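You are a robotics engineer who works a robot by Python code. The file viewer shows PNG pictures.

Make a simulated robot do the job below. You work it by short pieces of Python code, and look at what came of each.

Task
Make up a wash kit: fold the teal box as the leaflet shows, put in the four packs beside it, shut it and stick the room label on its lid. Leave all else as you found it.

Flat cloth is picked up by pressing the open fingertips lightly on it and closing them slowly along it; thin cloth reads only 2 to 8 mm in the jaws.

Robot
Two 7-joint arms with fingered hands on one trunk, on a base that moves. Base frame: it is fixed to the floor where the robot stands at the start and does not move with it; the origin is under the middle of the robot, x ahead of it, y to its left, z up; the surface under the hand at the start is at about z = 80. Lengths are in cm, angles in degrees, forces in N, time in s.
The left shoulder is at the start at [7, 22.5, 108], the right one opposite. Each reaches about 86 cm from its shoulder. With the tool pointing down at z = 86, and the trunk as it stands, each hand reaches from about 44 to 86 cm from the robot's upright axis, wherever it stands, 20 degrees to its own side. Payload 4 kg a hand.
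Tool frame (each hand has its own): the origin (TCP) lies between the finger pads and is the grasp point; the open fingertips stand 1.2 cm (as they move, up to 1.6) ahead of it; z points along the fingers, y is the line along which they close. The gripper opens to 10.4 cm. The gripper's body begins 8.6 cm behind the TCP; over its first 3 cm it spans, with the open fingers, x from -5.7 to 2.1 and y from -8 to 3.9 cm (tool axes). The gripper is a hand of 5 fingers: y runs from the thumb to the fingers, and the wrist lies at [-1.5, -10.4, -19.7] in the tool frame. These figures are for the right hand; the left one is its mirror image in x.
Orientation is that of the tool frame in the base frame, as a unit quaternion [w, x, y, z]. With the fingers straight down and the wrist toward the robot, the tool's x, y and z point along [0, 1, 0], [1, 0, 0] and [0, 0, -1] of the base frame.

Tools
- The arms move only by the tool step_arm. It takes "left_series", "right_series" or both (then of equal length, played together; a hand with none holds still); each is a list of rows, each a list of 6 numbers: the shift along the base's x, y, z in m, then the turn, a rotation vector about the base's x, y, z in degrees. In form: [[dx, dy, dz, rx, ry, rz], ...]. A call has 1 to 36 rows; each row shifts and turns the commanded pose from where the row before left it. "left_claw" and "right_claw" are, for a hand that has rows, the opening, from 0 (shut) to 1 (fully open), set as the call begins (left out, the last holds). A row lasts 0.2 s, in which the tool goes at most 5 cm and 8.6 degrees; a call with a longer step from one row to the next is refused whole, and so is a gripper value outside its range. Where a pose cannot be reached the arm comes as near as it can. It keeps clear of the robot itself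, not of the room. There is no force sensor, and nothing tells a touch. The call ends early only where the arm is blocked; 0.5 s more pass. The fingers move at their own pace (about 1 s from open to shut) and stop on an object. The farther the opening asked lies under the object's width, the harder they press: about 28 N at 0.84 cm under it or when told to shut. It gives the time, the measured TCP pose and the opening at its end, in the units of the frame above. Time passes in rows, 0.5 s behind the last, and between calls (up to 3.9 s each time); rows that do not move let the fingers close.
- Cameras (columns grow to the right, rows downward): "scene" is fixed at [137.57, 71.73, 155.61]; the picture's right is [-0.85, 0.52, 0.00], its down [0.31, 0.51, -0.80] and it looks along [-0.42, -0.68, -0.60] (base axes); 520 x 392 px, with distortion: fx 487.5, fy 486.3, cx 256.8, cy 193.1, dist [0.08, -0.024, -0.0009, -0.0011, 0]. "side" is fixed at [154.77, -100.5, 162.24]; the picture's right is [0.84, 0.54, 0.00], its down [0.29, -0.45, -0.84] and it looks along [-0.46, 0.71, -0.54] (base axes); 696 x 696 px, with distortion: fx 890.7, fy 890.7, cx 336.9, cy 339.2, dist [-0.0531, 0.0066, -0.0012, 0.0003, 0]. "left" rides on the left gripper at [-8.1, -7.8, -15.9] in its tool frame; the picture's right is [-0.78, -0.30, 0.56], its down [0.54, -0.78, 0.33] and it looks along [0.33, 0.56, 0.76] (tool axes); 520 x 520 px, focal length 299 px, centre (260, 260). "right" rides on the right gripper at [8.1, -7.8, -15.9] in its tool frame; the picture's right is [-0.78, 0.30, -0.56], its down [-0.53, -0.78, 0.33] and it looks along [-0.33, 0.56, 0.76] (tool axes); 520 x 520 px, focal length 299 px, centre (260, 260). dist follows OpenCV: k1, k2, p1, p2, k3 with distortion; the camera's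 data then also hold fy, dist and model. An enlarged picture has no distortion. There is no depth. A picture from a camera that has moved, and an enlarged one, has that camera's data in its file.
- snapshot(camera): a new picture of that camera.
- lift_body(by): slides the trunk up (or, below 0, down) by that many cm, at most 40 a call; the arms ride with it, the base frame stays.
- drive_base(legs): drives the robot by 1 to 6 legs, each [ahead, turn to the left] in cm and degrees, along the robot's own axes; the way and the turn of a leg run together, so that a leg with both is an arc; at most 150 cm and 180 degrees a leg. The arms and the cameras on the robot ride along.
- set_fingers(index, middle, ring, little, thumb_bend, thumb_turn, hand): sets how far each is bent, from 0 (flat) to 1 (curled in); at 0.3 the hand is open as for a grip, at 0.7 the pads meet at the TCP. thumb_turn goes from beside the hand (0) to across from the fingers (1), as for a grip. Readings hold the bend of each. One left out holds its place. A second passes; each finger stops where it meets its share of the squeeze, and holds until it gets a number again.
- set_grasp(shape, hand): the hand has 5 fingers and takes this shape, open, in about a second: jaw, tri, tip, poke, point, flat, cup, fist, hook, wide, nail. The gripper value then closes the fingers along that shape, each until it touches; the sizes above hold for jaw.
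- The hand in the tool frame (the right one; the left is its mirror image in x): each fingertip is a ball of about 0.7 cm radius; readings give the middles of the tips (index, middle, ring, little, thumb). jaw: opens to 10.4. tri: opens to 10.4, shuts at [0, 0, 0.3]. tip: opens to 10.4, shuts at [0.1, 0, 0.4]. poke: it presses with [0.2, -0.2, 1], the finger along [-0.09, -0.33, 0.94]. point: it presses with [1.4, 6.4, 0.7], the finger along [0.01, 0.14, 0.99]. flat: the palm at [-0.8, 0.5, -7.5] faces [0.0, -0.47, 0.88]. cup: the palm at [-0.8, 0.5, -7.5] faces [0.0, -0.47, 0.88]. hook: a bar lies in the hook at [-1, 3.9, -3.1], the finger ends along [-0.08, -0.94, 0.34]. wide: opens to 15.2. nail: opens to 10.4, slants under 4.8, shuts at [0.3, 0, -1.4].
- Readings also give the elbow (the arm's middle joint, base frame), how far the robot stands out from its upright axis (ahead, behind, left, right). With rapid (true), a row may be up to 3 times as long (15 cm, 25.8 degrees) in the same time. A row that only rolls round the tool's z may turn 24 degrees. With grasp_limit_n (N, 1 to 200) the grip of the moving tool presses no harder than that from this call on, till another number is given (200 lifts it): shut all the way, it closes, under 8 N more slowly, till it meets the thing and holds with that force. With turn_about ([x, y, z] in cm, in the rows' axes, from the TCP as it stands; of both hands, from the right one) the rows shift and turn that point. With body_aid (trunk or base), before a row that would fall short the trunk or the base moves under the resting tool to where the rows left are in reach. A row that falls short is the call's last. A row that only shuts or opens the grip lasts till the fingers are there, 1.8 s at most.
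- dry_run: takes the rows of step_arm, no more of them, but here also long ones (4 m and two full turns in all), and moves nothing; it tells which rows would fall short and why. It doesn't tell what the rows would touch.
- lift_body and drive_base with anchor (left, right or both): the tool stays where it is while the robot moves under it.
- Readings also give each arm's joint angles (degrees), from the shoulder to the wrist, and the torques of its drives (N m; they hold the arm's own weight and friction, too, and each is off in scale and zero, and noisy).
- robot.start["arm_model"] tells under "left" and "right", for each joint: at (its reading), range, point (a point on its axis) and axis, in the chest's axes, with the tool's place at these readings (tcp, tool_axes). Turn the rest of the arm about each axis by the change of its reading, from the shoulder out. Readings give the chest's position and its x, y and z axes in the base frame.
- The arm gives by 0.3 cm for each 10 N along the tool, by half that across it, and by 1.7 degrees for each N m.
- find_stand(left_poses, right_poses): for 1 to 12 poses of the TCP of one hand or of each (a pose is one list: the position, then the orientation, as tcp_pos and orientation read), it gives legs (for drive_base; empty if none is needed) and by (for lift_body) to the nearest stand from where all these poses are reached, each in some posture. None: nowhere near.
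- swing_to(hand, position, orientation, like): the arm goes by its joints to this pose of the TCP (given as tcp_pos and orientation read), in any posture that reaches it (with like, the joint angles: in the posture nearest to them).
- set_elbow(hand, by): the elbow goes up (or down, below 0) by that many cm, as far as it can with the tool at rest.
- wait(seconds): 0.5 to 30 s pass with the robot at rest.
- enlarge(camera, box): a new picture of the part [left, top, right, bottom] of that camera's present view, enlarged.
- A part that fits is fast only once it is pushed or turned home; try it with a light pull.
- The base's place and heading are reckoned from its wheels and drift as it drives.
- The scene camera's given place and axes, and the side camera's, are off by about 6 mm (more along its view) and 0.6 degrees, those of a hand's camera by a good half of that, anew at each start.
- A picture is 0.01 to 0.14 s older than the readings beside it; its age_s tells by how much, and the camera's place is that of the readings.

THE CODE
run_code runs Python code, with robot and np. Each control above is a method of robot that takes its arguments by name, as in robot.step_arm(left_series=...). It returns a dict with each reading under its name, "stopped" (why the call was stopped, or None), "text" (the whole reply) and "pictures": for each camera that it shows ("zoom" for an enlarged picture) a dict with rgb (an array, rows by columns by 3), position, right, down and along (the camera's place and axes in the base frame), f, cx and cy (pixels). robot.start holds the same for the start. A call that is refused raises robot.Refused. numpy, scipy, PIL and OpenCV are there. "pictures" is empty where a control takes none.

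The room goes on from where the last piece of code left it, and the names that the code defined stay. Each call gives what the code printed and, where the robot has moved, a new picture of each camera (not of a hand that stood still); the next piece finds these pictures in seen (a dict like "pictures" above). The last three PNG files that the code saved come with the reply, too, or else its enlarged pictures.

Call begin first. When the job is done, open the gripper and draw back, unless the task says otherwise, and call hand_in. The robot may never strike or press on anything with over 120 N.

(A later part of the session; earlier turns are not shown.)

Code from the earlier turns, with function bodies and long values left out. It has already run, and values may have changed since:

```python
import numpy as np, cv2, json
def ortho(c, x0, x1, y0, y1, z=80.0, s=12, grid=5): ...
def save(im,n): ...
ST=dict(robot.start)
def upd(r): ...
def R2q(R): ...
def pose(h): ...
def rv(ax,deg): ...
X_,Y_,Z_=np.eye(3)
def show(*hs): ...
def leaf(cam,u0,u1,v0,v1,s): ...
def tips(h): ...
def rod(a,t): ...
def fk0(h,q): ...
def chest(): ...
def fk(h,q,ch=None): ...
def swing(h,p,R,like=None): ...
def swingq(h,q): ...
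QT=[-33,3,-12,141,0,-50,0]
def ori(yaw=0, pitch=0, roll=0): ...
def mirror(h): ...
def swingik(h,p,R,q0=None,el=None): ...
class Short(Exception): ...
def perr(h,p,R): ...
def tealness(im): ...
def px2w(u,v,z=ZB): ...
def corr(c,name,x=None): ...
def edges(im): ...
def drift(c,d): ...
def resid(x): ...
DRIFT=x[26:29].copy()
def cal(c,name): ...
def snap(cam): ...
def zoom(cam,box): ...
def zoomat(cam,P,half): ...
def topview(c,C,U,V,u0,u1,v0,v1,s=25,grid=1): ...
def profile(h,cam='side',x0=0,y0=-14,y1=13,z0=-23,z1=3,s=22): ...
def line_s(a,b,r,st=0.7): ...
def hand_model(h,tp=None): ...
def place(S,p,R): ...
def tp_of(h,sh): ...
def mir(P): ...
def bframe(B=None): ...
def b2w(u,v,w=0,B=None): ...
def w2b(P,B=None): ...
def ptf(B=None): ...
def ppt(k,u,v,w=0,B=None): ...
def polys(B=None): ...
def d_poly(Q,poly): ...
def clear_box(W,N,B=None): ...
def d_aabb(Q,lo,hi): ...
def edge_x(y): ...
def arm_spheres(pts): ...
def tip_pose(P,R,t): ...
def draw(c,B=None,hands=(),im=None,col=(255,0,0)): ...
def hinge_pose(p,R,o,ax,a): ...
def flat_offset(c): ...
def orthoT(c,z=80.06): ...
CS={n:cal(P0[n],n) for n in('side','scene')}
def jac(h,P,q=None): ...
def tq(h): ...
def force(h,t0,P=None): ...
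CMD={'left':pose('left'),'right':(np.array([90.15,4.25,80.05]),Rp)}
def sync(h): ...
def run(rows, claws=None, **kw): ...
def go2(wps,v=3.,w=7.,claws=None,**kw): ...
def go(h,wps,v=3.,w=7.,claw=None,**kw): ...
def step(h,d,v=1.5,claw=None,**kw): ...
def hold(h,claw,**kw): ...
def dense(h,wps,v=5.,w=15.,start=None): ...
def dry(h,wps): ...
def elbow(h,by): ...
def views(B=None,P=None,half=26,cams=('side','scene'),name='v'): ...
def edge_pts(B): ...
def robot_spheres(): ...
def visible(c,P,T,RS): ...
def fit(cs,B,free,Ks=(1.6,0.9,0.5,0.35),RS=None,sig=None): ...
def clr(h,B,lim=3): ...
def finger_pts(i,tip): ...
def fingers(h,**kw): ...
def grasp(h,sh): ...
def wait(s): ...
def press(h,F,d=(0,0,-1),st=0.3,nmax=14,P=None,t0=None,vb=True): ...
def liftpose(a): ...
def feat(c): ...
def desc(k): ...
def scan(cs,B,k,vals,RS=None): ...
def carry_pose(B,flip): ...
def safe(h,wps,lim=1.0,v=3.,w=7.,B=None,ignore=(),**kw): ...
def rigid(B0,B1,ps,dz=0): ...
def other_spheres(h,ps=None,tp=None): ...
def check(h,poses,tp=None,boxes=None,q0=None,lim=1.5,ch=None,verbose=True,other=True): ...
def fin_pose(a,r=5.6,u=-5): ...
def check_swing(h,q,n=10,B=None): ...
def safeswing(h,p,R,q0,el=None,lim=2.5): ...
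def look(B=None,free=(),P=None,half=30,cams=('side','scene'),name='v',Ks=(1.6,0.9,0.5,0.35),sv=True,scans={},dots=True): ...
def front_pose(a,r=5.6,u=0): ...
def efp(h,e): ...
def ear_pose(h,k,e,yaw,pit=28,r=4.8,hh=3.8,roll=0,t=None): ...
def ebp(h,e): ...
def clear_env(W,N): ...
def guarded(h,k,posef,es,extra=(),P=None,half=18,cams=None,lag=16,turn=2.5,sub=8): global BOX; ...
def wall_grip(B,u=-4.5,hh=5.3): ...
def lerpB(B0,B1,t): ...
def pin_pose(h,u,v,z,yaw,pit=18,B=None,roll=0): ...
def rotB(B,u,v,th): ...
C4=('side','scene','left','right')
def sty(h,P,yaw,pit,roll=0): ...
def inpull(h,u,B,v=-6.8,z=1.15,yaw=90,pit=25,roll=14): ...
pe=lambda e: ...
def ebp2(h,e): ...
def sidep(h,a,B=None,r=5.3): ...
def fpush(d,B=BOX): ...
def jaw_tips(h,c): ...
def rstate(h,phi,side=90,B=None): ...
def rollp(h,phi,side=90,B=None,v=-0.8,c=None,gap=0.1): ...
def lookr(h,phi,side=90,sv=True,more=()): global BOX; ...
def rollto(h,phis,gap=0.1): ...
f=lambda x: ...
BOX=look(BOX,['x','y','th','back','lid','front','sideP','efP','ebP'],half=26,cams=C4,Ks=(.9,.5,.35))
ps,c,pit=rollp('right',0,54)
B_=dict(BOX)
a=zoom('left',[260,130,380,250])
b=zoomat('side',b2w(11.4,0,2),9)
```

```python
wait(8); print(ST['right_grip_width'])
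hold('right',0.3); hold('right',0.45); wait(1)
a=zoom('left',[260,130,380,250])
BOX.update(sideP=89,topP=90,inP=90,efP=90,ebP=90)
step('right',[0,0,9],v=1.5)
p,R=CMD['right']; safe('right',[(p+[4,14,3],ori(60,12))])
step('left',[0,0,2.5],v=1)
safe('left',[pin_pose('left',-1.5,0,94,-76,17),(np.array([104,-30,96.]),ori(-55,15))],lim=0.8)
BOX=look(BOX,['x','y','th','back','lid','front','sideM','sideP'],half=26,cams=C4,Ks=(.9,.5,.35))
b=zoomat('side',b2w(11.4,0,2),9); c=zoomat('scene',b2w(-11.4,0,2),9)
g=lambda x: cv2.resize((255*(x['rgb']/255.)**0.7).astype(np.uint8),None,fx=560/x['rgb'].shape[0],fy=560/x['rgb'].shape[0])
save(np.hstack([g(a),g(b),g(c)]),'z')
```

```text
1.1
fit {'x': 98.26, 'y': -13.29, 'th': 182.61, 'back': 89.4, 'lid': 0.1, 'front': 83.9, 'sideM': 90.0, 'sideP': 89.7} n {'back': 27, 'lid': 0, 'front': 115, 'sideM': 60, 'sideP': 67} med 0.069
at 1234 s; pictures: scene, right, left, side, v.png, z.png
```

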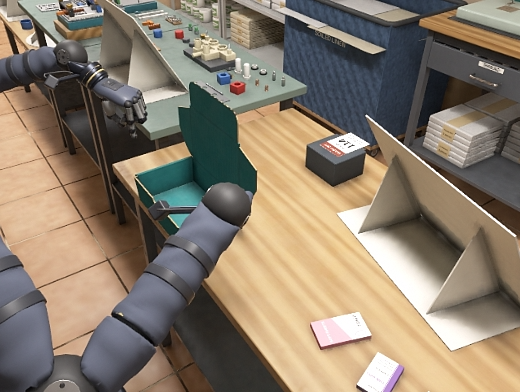

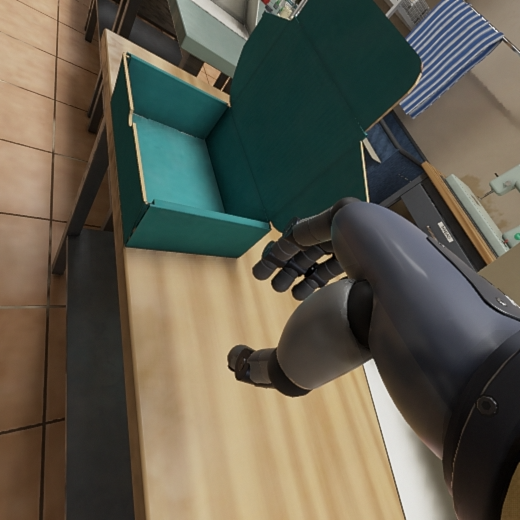

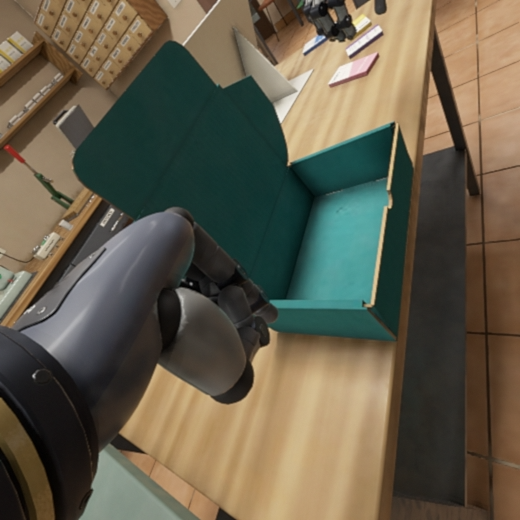

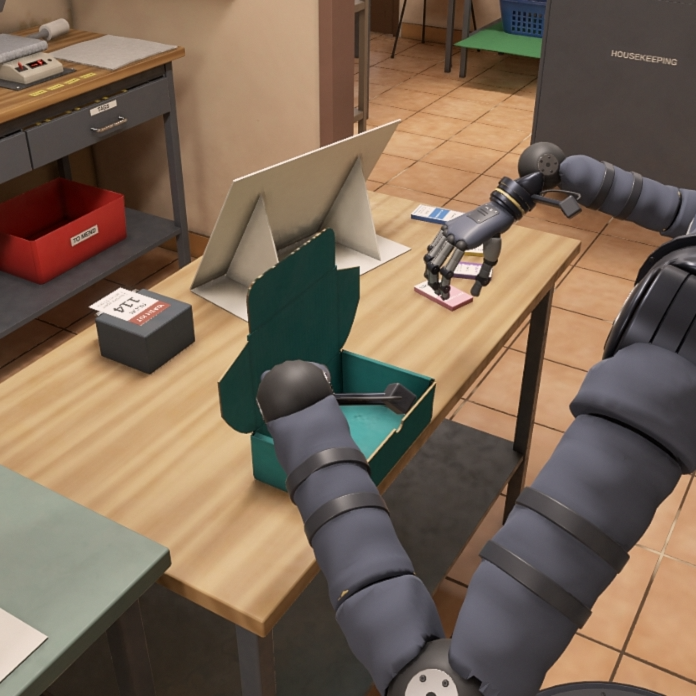

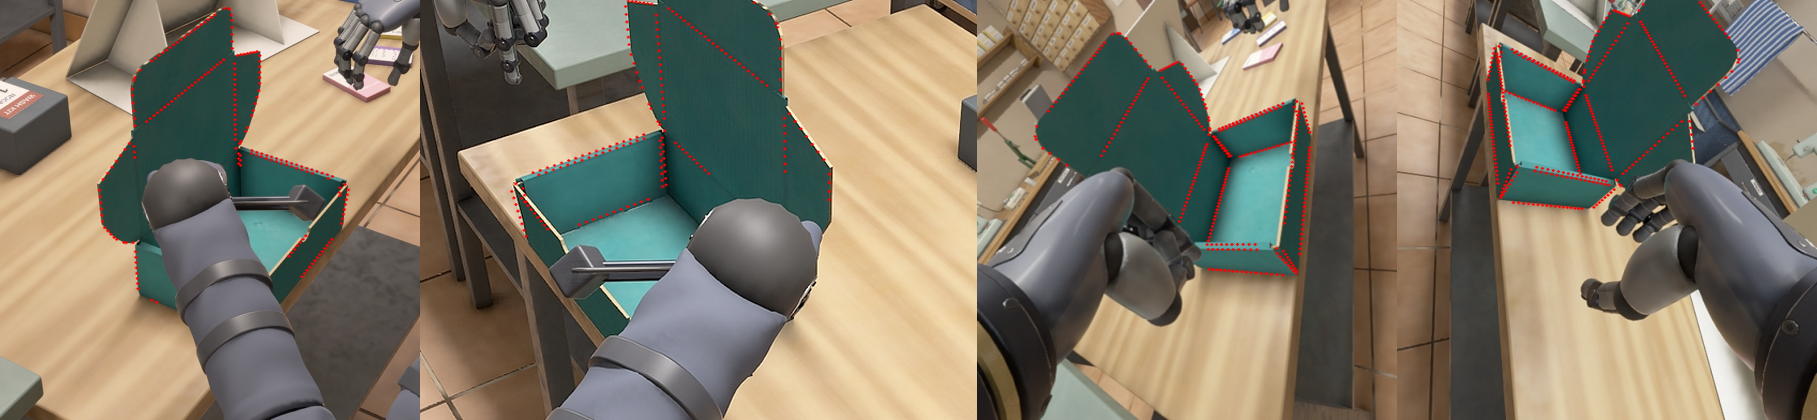

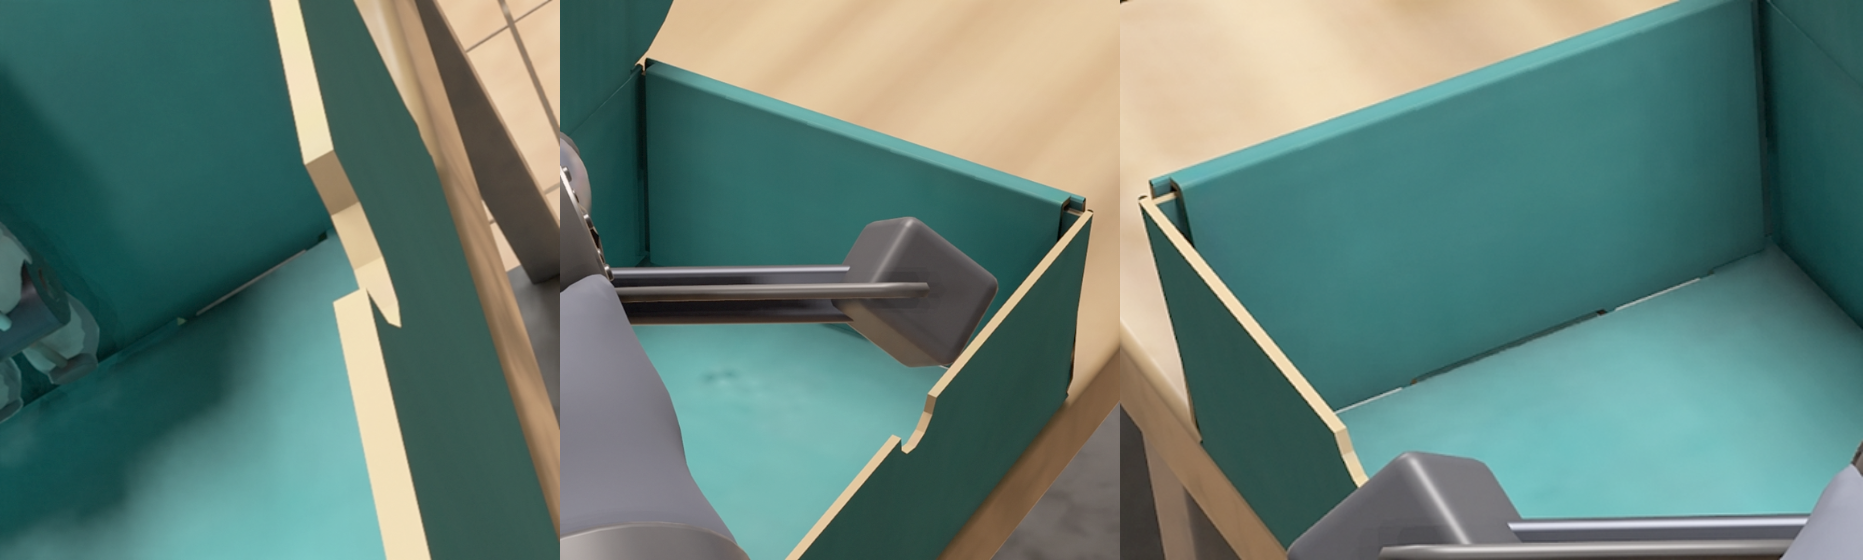

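```python
print(DRIFT)
a=zoomat('side',[84,48,81],24); b=zoomat('scene',[88,42,81],18)
save(np.hstack([cv2.resize(a['rgb'],None,fx=1.25,fy=1.25,interpolation=cv2.INTER_CUBIC),cv2.resize(b['rgb'],(int(520*870/392),870),interpolation=cv2.INTER_CUBIC)[:,200:1100]]),'z')
```

```text
[-3.42  2.98 -0.01]
at 1234 s; pictures: z.png
```

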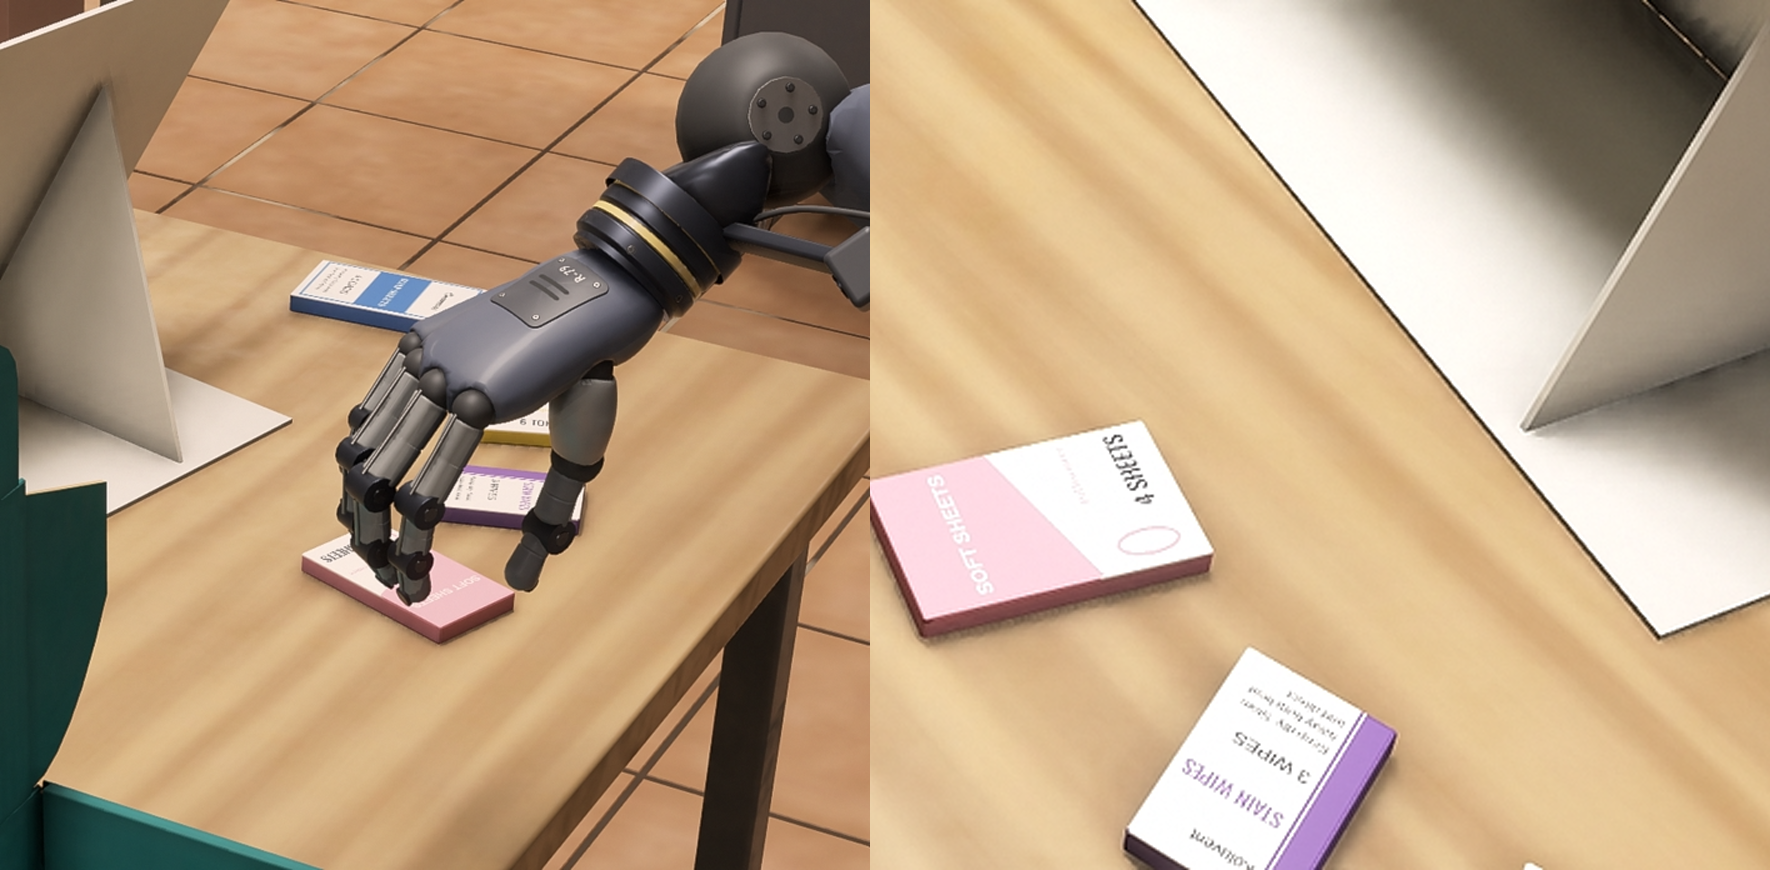

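```python
upd(robot.lift_body(by=19.5)); sync('left'); sync('right'); show()
a=zoomat('side',[84,48,81],22); b=snap('scene')
A=ortho(a,62,100,24,74,z=81.3,s=20); Bm=ortho(b,62,100,24,74,z=81.3,s=20)
save(np.hstack([A,Bm]),'z'); save(cv2.resize(a['rgb'],None,fx=1.5,fy=1.5,interpolation=cv2.INTER_CUBIC),'z2'); PK_side=a
```

```text
left [103.79 -29.81 115.53] z [-0.15  0.21 -0.97] y [-0.55  0.79  0.26] w 0.0 J [10.9, 52.4, -15.3, 121.9, 74.8, -58.2, -22.2] el [136.59, -58.97, 123.73]
right [102.39  12.59 114.52] z [-0.11 -0.18 -0.98] y [-0.49 -0.85  0.21] w 4.46 J [13.1, 51.3, -11.7, 112.5, 83.4, -66.2, -36.2] el [136.18, 37.06, 123.68]
at 1237 s; pictures: scene, right, left, side, z.png, z2.png
```

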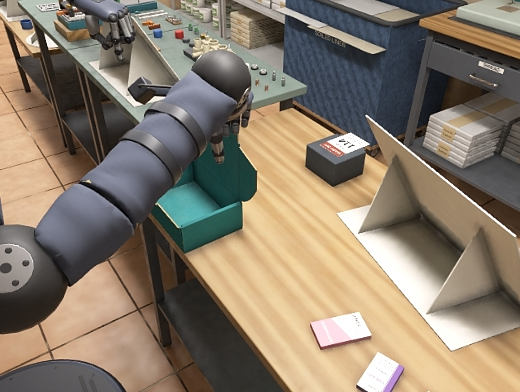

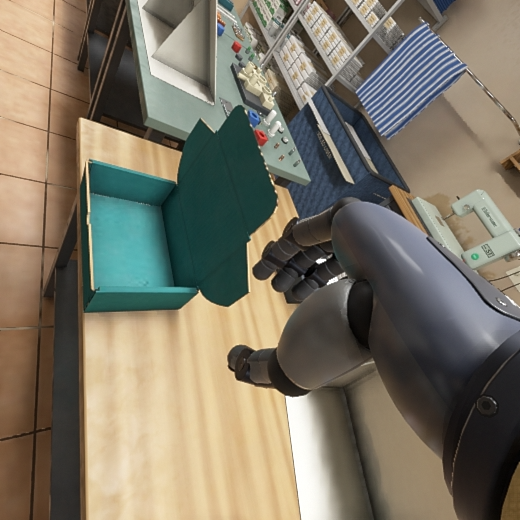

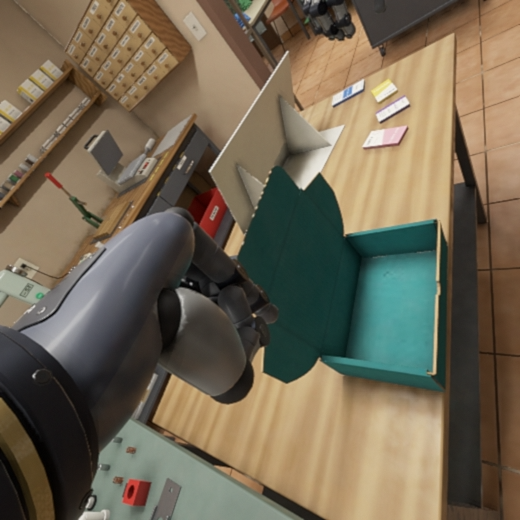

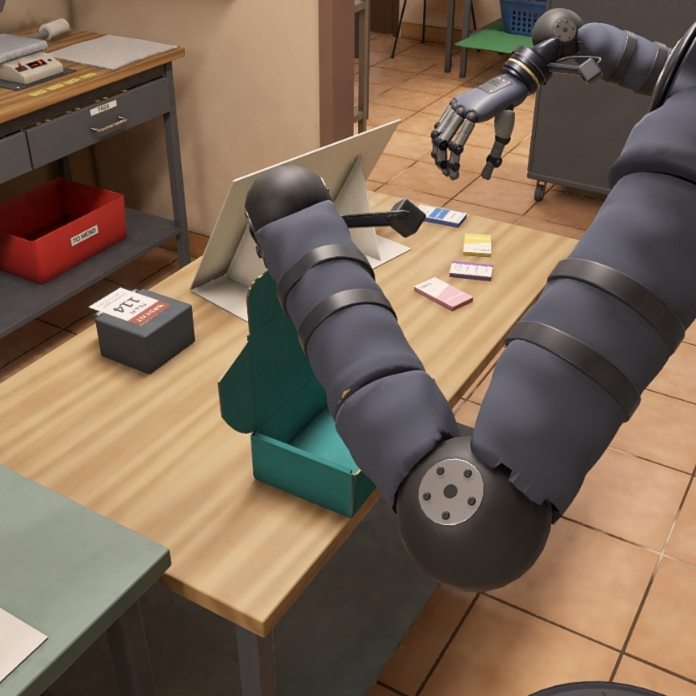

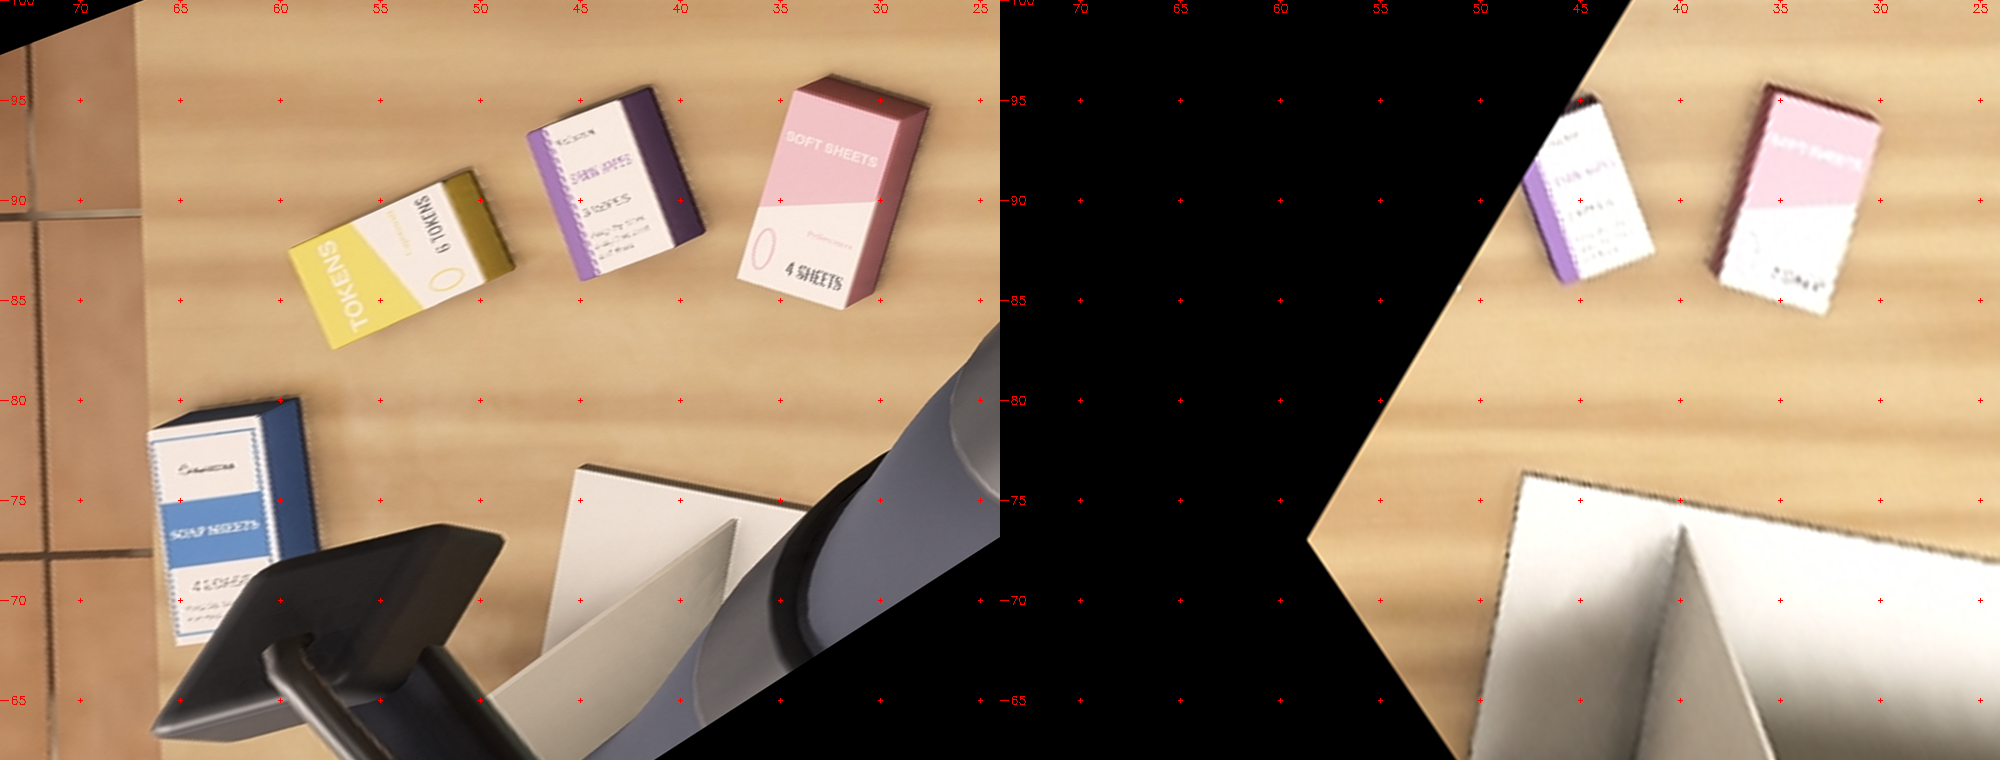

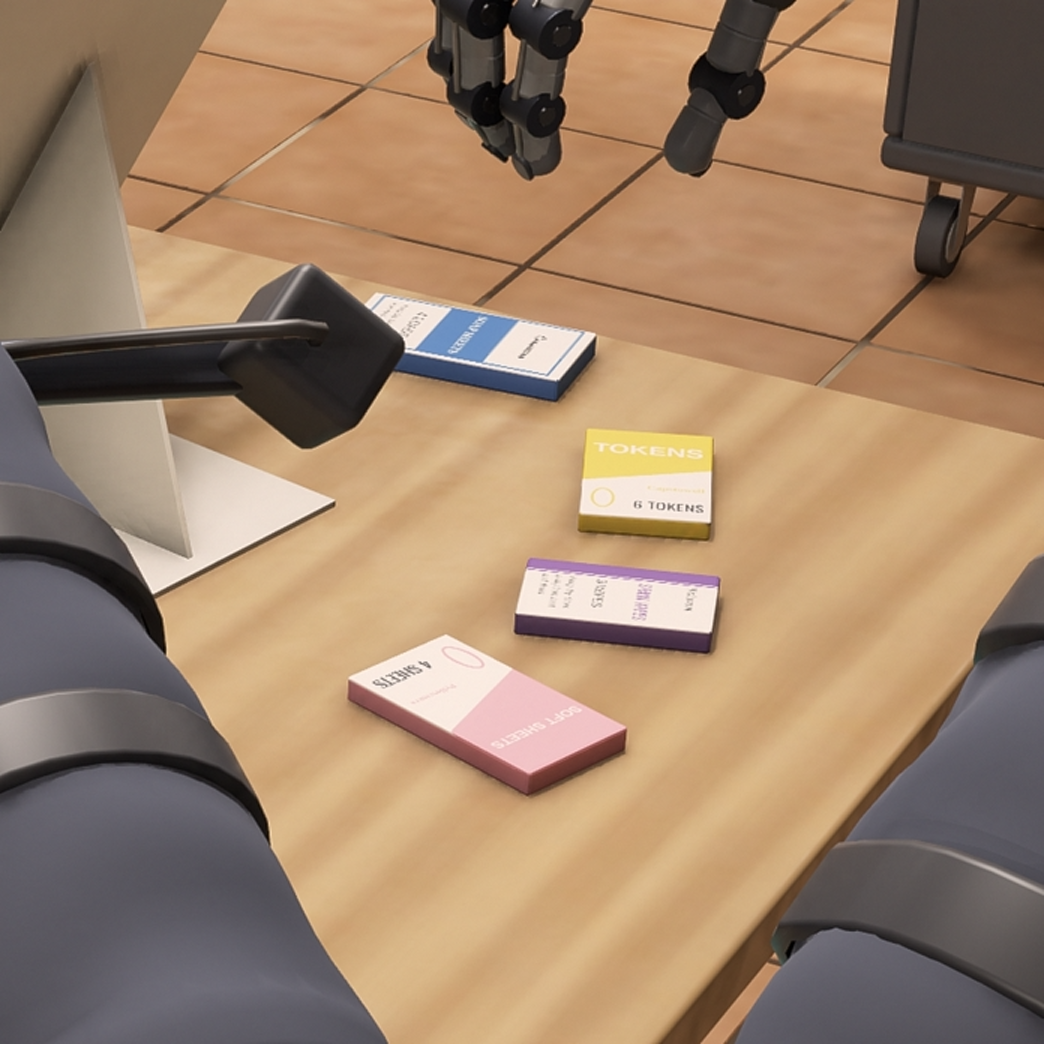

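```python
PK={'pink':dict(c=[89.8,33.7],a=-16.6,w=5.45,l=9.9,t=1.05),'purple':dict(c=[90.2,44.7],a=19.8,w=4.9,l=7.9,t=1.15),'yellow':dict(c=[86.4,55.4],a=114.3-180,w=5.4,l=8.4,t=1.0),'blue':dict(c=[73.2,63.9],a=7.5,w=5.45,l=10.8,t=1.3)}
def pickp(k,z=81.0): q=PK[k]; return (np.array([*q['c'],z]),ori(90+q['a'],0))
def placep(u,v,z,yaw=90): P=b2w(u,v,0);P[2]=z; return (P,ori(yaw+BOX['th']-180,0))
for u in (-4.3,4.3):
  for v in (0.5,1.2):
    for yaw in (90,80):
        S,N=hand_model('right',jaw_tips('right',0.66)); W=place(S,*placep(u,v,81.3,yaw)); print(u,v,yaw,{k:x for k,x in clear_box(W,N).items() if x[0]<2})
ps=[pickp(k) for k in PK]+[placep(-4.3,.8,81.3),placep(4.3,.8,93)]
r=robot.find_stand(right_poses=[[*map(float,p),*map(float,R2q(R))] for p,R in ps]); print(r['text'])
```

```text
-4.3 0.5 90 {'base': (0.08, 'middle3'), 'back': (1.98, 'little1'), 'lid': (1.37, 'cuff'), 'tuck': (1.6, 'cuff'), 'ebM': (0.68, 'middle1'), 'sideM': (1.03, 'middle1'), 'topM': (1.43, 'middle1'), 'inM': (0.38, 'middle1')}
-4.3 0.5 80 {'base': (0.08, 'middle3'), 'back': (1.48, 'little3'), 'lid': (1.26, 'palm'), 'ebM': (0.96, 'middle1'), 'sideM': (1.31, 'middle1'), 'topM': (1.66, 'middle1'), 'inM': (0.66, 'middle1')}
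-4.3 1.2 90 {'base': (0.08, 'middle3'), 'back': (1.28, 'little1'), 'lid': (0.67, 'cuff'), 'tuck': (0.92, 'cuff'), 'ebM': (0.68, 'middle1'), 'sideM': (1.03, 'middle1'), 'topM': (1.43, 'middle1'), 'inM': (0.38, 'middle1')}
-4.3 1.2 80 {'base': (0.08, 'middle3'), 'back': (0.78, 'little3'), 'lid': (0.56, 'palm'), 'ebM': (0.96, 'middle1'), 'sideM': (1.31, 'middle1'), 'topM': (1.66, 'middle1'), 'inM': (0.66, 'middle1')}
4.3 0.5 90 {'base': (0.08, 'middle3'), 'back': (1.98, 'little1'), 'lid': (1.4, 'cuff'), 'ebP': (1.58, 'thumb1'), 'efP': (1.33, 'thumb0'), 'dustP': (1.37, 'cuff'), 'sideP': (1.54, 'thumb0'), 'topP': (0.94, 'thumb0'), 'inP': (0.89, 'thumb0')}
4.3 0.5 80 {'base': (0.08, 'middle3'), 'back': (1.48, 'little3'), 'lid': (1.26, 'palm'), 'efP': (1.47, 'thumb0'), 'sideP': (1.79, 'thumb0'), 'topP': (1.18, 'thumb0'), 'inP': (1.14, 'thumb0')}
4.3 1.2 90 {'base': (0.08, 'middle3'), 'back': (1.28, 'little1'), 'lid': (0.7, 'cuff'), 'ebP': (1.5, 'thumb1'), 'efP': (1.56, 'thumb0'), 'dustP': (0.67, 'cuff'), 'sideP': (1.54, 'thumb0'), 'topP': (0.94, 'thumb0'), 'inP': (0.89, 'thumb0')}
4.3 1.2 80 {'base': (0.08, 'middle3'), 'back': (0.78, 'little3'), 'lid': (0.56, 'palm'), 'ebP': (1.81, 'thumb1'), 'efP': (1.54, 'thumb0'), 'dustP': (1.96, 'cuff'), 'sideP': (1.79, 'thumb0'), 'topP': (1.18, 'thumb0'), 'inP': (1.14, 'thumb0')}
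legs: [[0.0, -68.2], [40.39, 0.0], [0.0, 98.2]]
by: -40.0
at 1237 s; pictures: scene, side
```

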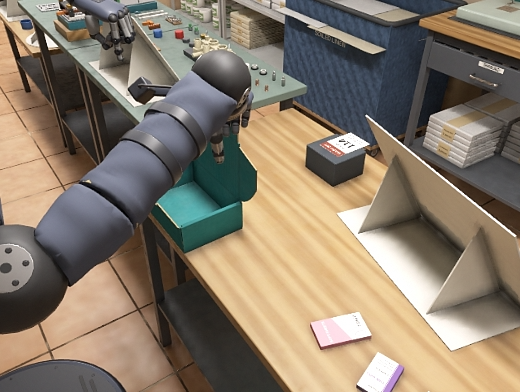

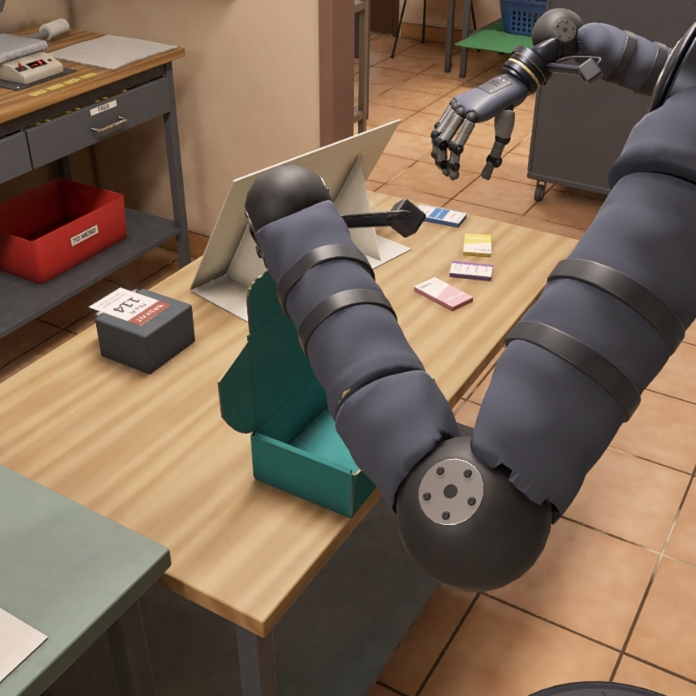

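```python
def chest_at(x,y,hd,z): return (np.array([x,y,z]),rv(Z_,hd))
c0,C0=chest(); print(c0,ST['robot x, y, heading'])
sh=fk0('right',np.zeros(7))[2]; print(sh.round(1))
ps=[pickp(k) for k in PK]+[placep(-3.6,.5,81.3,85),placep(-3.6,.5,92,85)]
Wr=np.array([p+R@[-1.5,-10.4,-19.7] for p,R in ps]); print(Wr.round(1))
best=[]
for x in (136,138):
  for y in range(10,40,2):
    for hd in (180,190,200,210):
      for z in (116,122):
        c,C=chest_at(x,y,hd,z); s=c+C@sh[1]; d=np.linalg.norm(Wr-s,axis=1); best.append((d.max(),x,y,hd,z,d.round(1)))
best.sort(key=lambda t:t[0])
seen_=set()
for b in best:
    if (b[1],b[3],b[4]) not in seen_: seen_.add((b[1],b[3],b[4])); print(b[1:])
```

```text
[149.46 -10.88 143.59] [149.39, -10.89, 179.6]
[[  7.  -15.5   0. ]
 [  7.  -22.5   0. ]
 [  7.  -22.5  -9.9]
 [  9.  -22.5 -33. ]
 [  7.  -22.5 -42.9]
 [  7.  -22.5 -64. ]
 [  7.  -22.5 -69.5]]
[[ 91.3  44.1 100.7]
 [ 85.3  54.  100.7]
 [ 95.3  61.  100.7]
 [ 70.4  74.  100.7]
 [ 96.9  -6.5 101. ]
 [ 96.9  -6.5 111.7]]
(136, 30, 210, 116, array([31.4, 37.6, 31.8, 57.9, 58.8, 57. ]))
(138, 30, 210, 116, array([33.2, 39.4, 33.3, 59.6, 59.5, 57.8]))
(136, 30, 210, 122, array([34.7, 40.5, 35.1, 59.8, 60.6, 57.7]))
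(136, 28, 200, 116, array([34.2, 40.2, 33.8, 60.2, 60.6, 58.9]))
(138, 30, 210, 122, array([36.3, 42.1, 36.4, 61.4, 61.3, 58.5]))
(138, 28, 200, 116, array([35.9, 42. , 35.4, 61.9, 61.5, 59.8]))
(136, 28, 200, 122, array([37.2, 42.9, 36.9, 62. , 62.4, 59.6]))
(136, 26, 190, 116, array([37.3, 43.4, 36.5, 63.1, 62.3, 60.6]))
(138, 28, 200, 122, array([38.9, 44.6, 38.3, 63.6, 63.2, 60.5]))
(136, 26, 190, 122, array([40.1, 45.8, 39.4, 64.8, 64. , 61.3]))
(138, 26, 190, 116, array([39.1, 45.2, 38.1, 64.8, 63.2, 61.6]))
(136, 26, 180, 116, array([40.9, 46.7, 39.1, 65.8, 65.4, 63.8]))
(138, 26, 190, 122, array([41.8, 47.6, 40.9, 66.5, 64.9, 62.3]))
(136, 26, 180, 122, array([43.5, 49. , 41.9, 67.4, 67. , 64.5]))
(138, 26, 180, 116, array([42.8, 48.6, 40.9, 67.6, 66.4, 64.8]))
(138, 26, 180, 122, array([45.3, 50.8, 43.5, 69.2, 68. , 65.5]))
at 1237 s; pictures: none, as the robot has not moved
```

```python
print(QT, fk('left',QT)[0].round(1), fk('left',QT)[2][3].round(1), check_swing('left',np.array(QT,float)))
swingq('left',QT); sync('left'); show('left')
B_before=dict(BOX)
upd(robot.drive_base(legs=[[0,-72.7],[42.7,0]])); print(ST['stopped'],ST['robot x, y, heading'])
x,y,hd=ST['robot x, y, heading']
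upd(robot.drive_base(legs=[[0,(210-hd+180)%360-180]])); print(ST['stopped'],ST['robot x, y, heading'])
sync('left');sync('right');show()
```

```text
[-33, 3, -12, 141, 0, -50, 0] [113.2 -23.1 108.1] [158.7 -34.7 114.9] {}
left [113.2  -23.01 108.14] z [-0.34  0.14 -0.93] y [-0.92  0.17  0.36] w 0.0 J [-33.1, 2.9, -12.1, 140.7, -0.3, -49.5, 0.0] el [158.78, -34.55, 115.05]
None [137.6, 28.55, 107.3]
None [137.18, 28.49, -146.6]
left [114.01  -1.73 108.  ] z [-0.36 -0.07 -0.93] y [-0.86 -0.37  0.36] w 0.0 J [-33.1, 3.0, -12.1, 140.7, -0.2, -49.5, 0.0] el [158.43, 13.51, 115.0]
right [ 85.28  21.83 114.62] z [ 0.01 -0.21 -0.98] y [ 0.06 -0.98  0.21] w 4.46 J [13.2, 51.3, -11.8, 112.5, 83.3, -66.2, -36.2] el [99.42, 60.89, 123.59]
at 1251 s; pictures: scene, right, left, side
```

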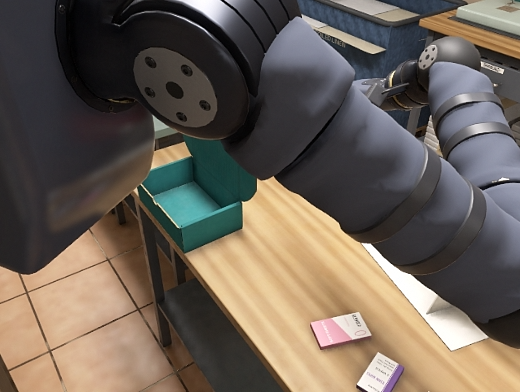

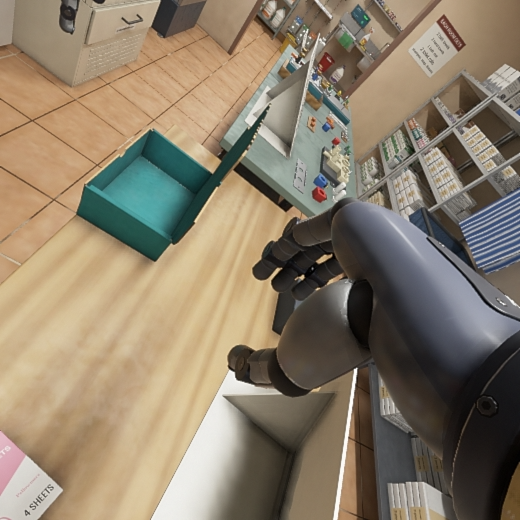

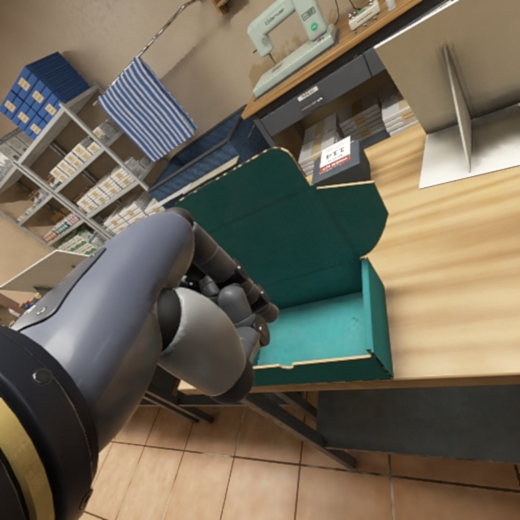

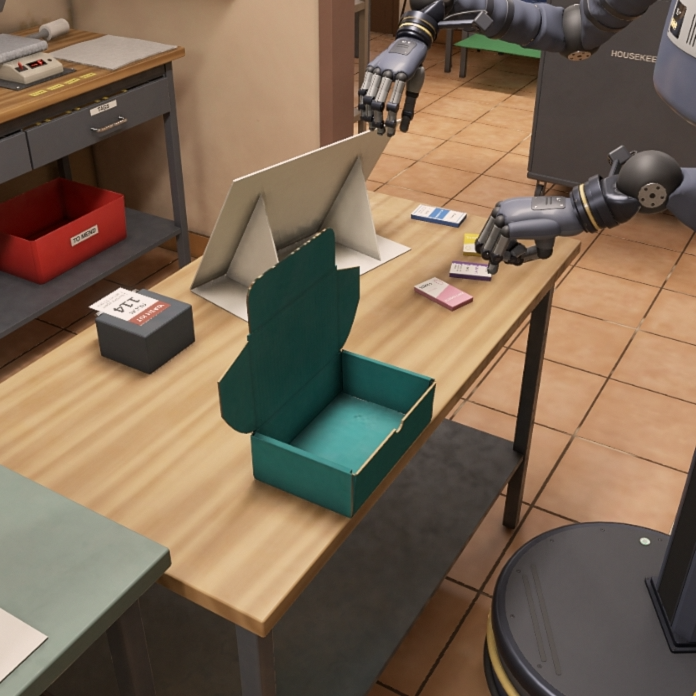

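```python
Bf=look(BOX,['x','y','th'],half=26,cams=('side','scene'),Ks=(.9,.5,.35),sv=False)
for cams in (('left',),('right',),('left','right')):
    Bh=look(BOX,['x','y','th'],cams=cams,Ks=(2.5,1.6,.9,.5,.35),sv=len(cams)==2)
```

```text
fit {'x': 98.24, 'y': -13.21, 'th': 182.58} n {} med 0.04
fit {'x': 99.48, 'y': -14.45, 'th': 183.78} n {} med 0.047
fit {'x': 99.43, 'y': -14.55, 'th': 182.15} n {} med 0.073
fit {'x': 99.42, 'y': -14.54, 'th': 182.47} n {} med 0.075
at 1251 s; pictures: v.png
```

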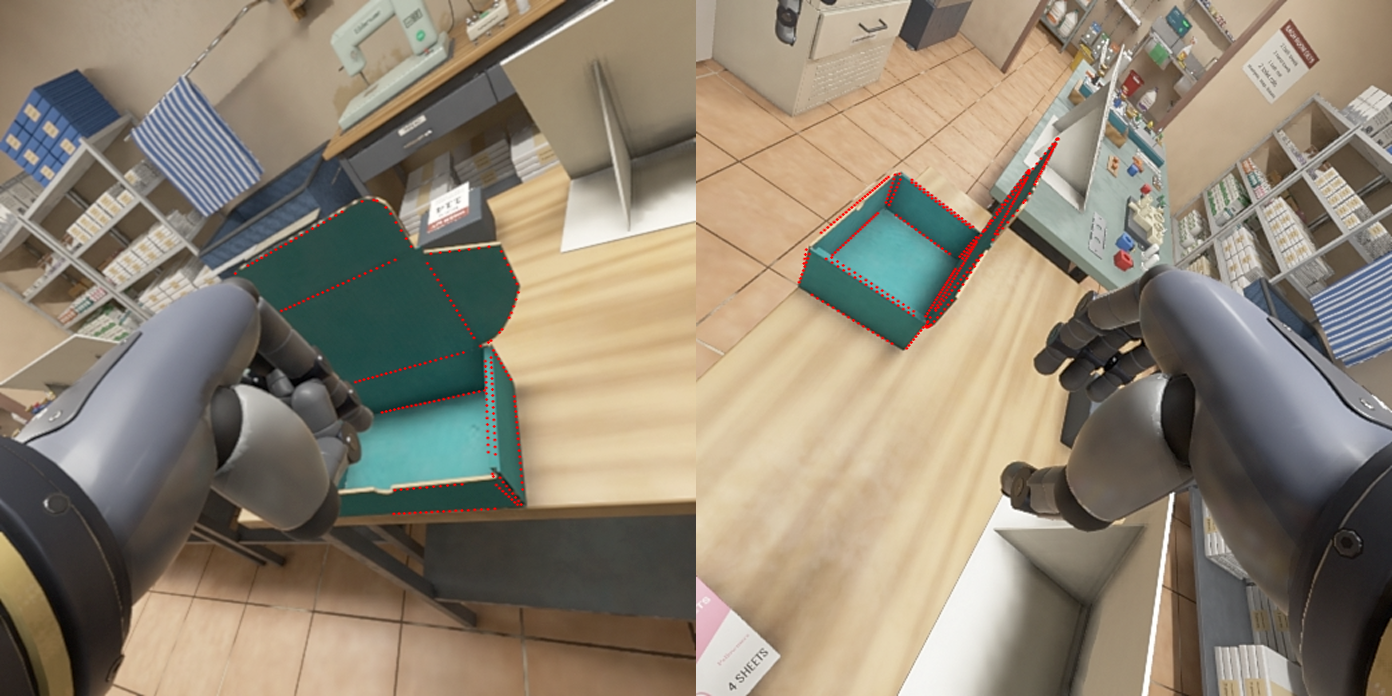

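```python
_clear_env0=clear_env; ENVD=np.zeros(3); DRIFT0=np.array(DRIFT,float).copy()
O_=np.array([95,-7,0.])
def to_old(P):
    Rz=rv(Z_,ENVD[2]) if abs(ENVD[2])>1e-9 else np.eye(3); return (np.array(P,float)-O_-[ENVD[0],ENVD[1],0])@Rz+O_
def to_new(P):
    Rz=rv(Z_,ENVD[2]) if abs(ENVD[2])>1e-9 else np.eye(3); return (np.array(P,float)-O_)@Rz.T+O_+[ENVD[0],ENVD[1],0]
def clear_env(W,N):
    W2=W.copy(); W2[:,:3]=to_old(W[:,:3]); return _clear_env0(W2,N)
def set_env(d):
    global ENVD
    ENVD=np.array(d,float)
    for k in ('side','scene'): CS[k]=snap(k)
def cal(c,name):
    c=corr(c,name)
    if name in('side','scene'): c=drift(drift(c,DRIFT0),ENVD)
    c['name']=name; return c
set_env([1.2,-1.3,0])
BOX=look(dict(Bh),['x','y','th'],half=26,cams=('side','scene'),Ks=(.9,.5,.35),sv=False)
p,R=CMD['left']; safe('left',[(np.array([122,-22,108.]),ori(30,22))])
safe('right',[(np.array([92,36,119.]),ori(80,5))])
upd(robot.lift_body(by=-24)); sync('left'); sync('right'); show()
safe('right',[(np.array([86,42,93.]),ori(75,0))])
c=snap('right'); save(ortho(c,62,100,24,74,z=80.95,s=20),'z')
```

```text
fit {'x': 99.44, 'y': -14.52, 'th': 182.55} n {} med 0.041
left [122.29 -22.07  84.1 ] z [-0.33 -0.19 -0.93] y [-0.8  -0.46  0.38] w 0.0 J [-34.3, 31.9, 15.8, 130.5, 27.0, -38.9, 9.6] el [165.64, -1.07, 95.92]
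right [91.94 36.47 94.9 ] z [-0.02 -0.08 -1.  ] y [-0.17 -0.98  0.08] w 4.46 J [-32.6, 53.9, 38.2, 135.8, 86.0, -72.7, -25.6] el [111.38, 71.19, 103.36]
at 1259 s; pictures: scene, right, left, side, z.png
```

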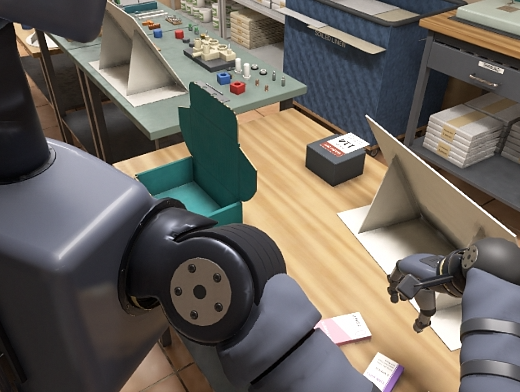

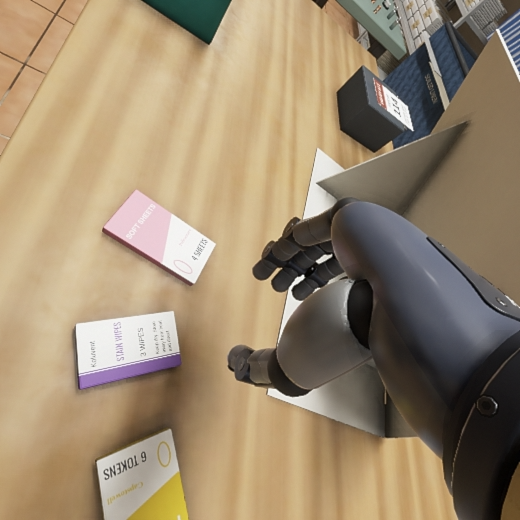

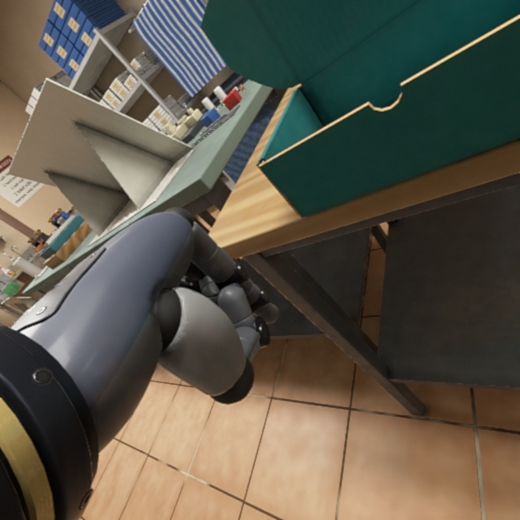

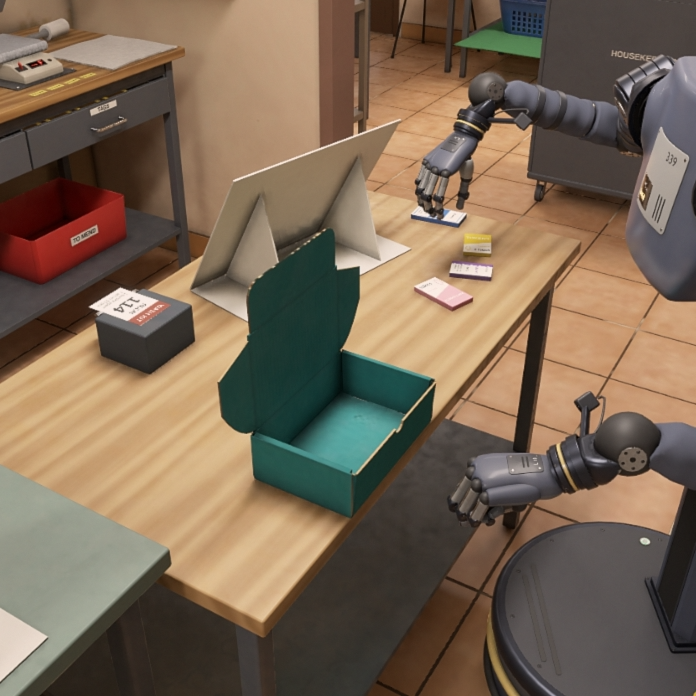

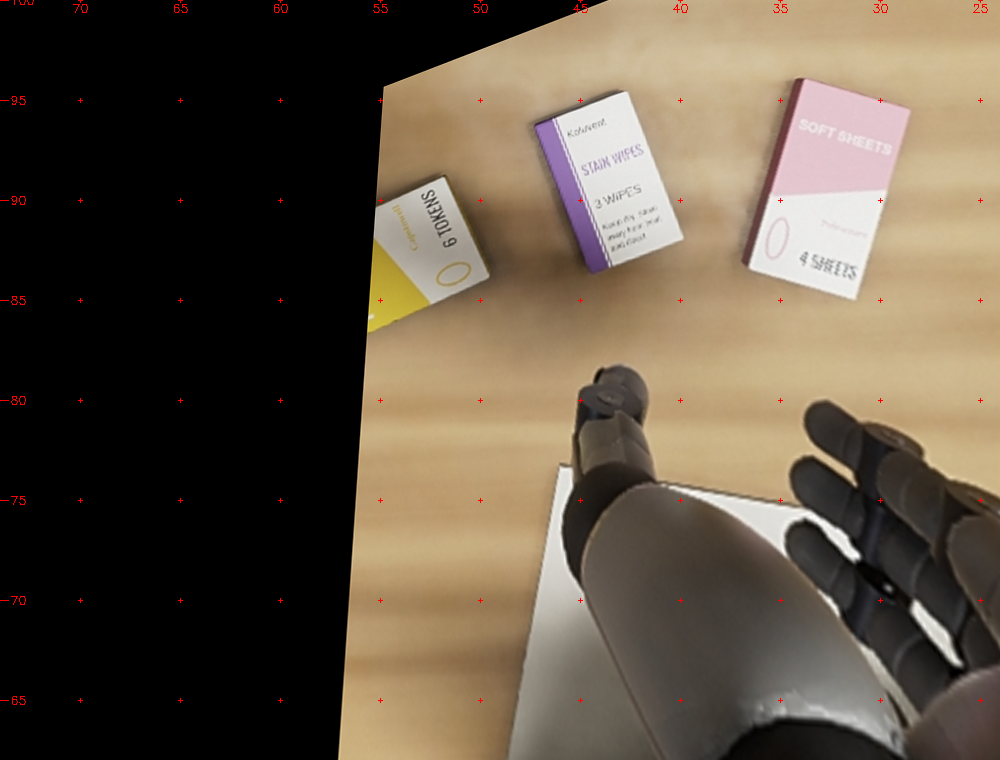

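```python
set_env([1.14,-1.28,0.5])
BOX=look(BOX,['x','y','th'],half=26,cams=('side','scene'),Ks=(.9,.5,.35),sv=False)
PK['pink'].update(c=[90.55,32.5],a=-16.2); PK['purple'].update(c=[90.9,43.55],a=21.2); PK['yellow'].update(c=[86.95,54.4],a=113.8-180); PK['blue'].update(c=[73.7,62.5],a=8)
def pickp(k,z=81.05):
    q=PK[k]; R=ori(90+q['a'],0); return (np.array([*q['c'],z])+R[:,0]*0.4,R)
IG=('packs','table')
def pick(k):
    hold('right',(PK[k]['w']+2.0)/10.4)
    safe('right',[pickp(k,90),pickp(k,84.5)],ignore=IG)
    go('right',[pickp(k,81.6)],v=1.2); go('right',[pickp(k)],v=0.5)
    print('tips z',tips('right')[:,2])
    hold('right',0.0,grasp_limit_n=9); hold('right',0.0); print('width',ST['right_grip_width'],tips('right'))
    step('right',[0,0,3],v=0.8); print('width',ST['right_grip_width'])
pick('pink'); show('right')
a=zoomat('side',pose('right')[0],10); save(a['rgb'],'z')
```

```text
fit {'x': 99.45, 'y': -14.48, 'th': 182.97} n {} med 0.053
tips z [80.84 80.77 81.27 82.53 80.84]
width 5.1 [[90.77 29.25 80.75]
 [89.1  29.72 80.78]
 [87.49 30.28 81.19]
 [86.16 30.84 82.35]
 [92.09 35.88 80.82]]
width 4.98
right [90.97 32.51 84.18] z [-0. -0. -1.] y [-0.28 -0.96  0.  ] w 4.98 J [-23.8, 56.9, 6.7, 129.0, 62.6, -57.9, -13.9] el [108.3, 69.67, 102.56]
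at 1267 s; pictures: scene, right, side, z.png
```

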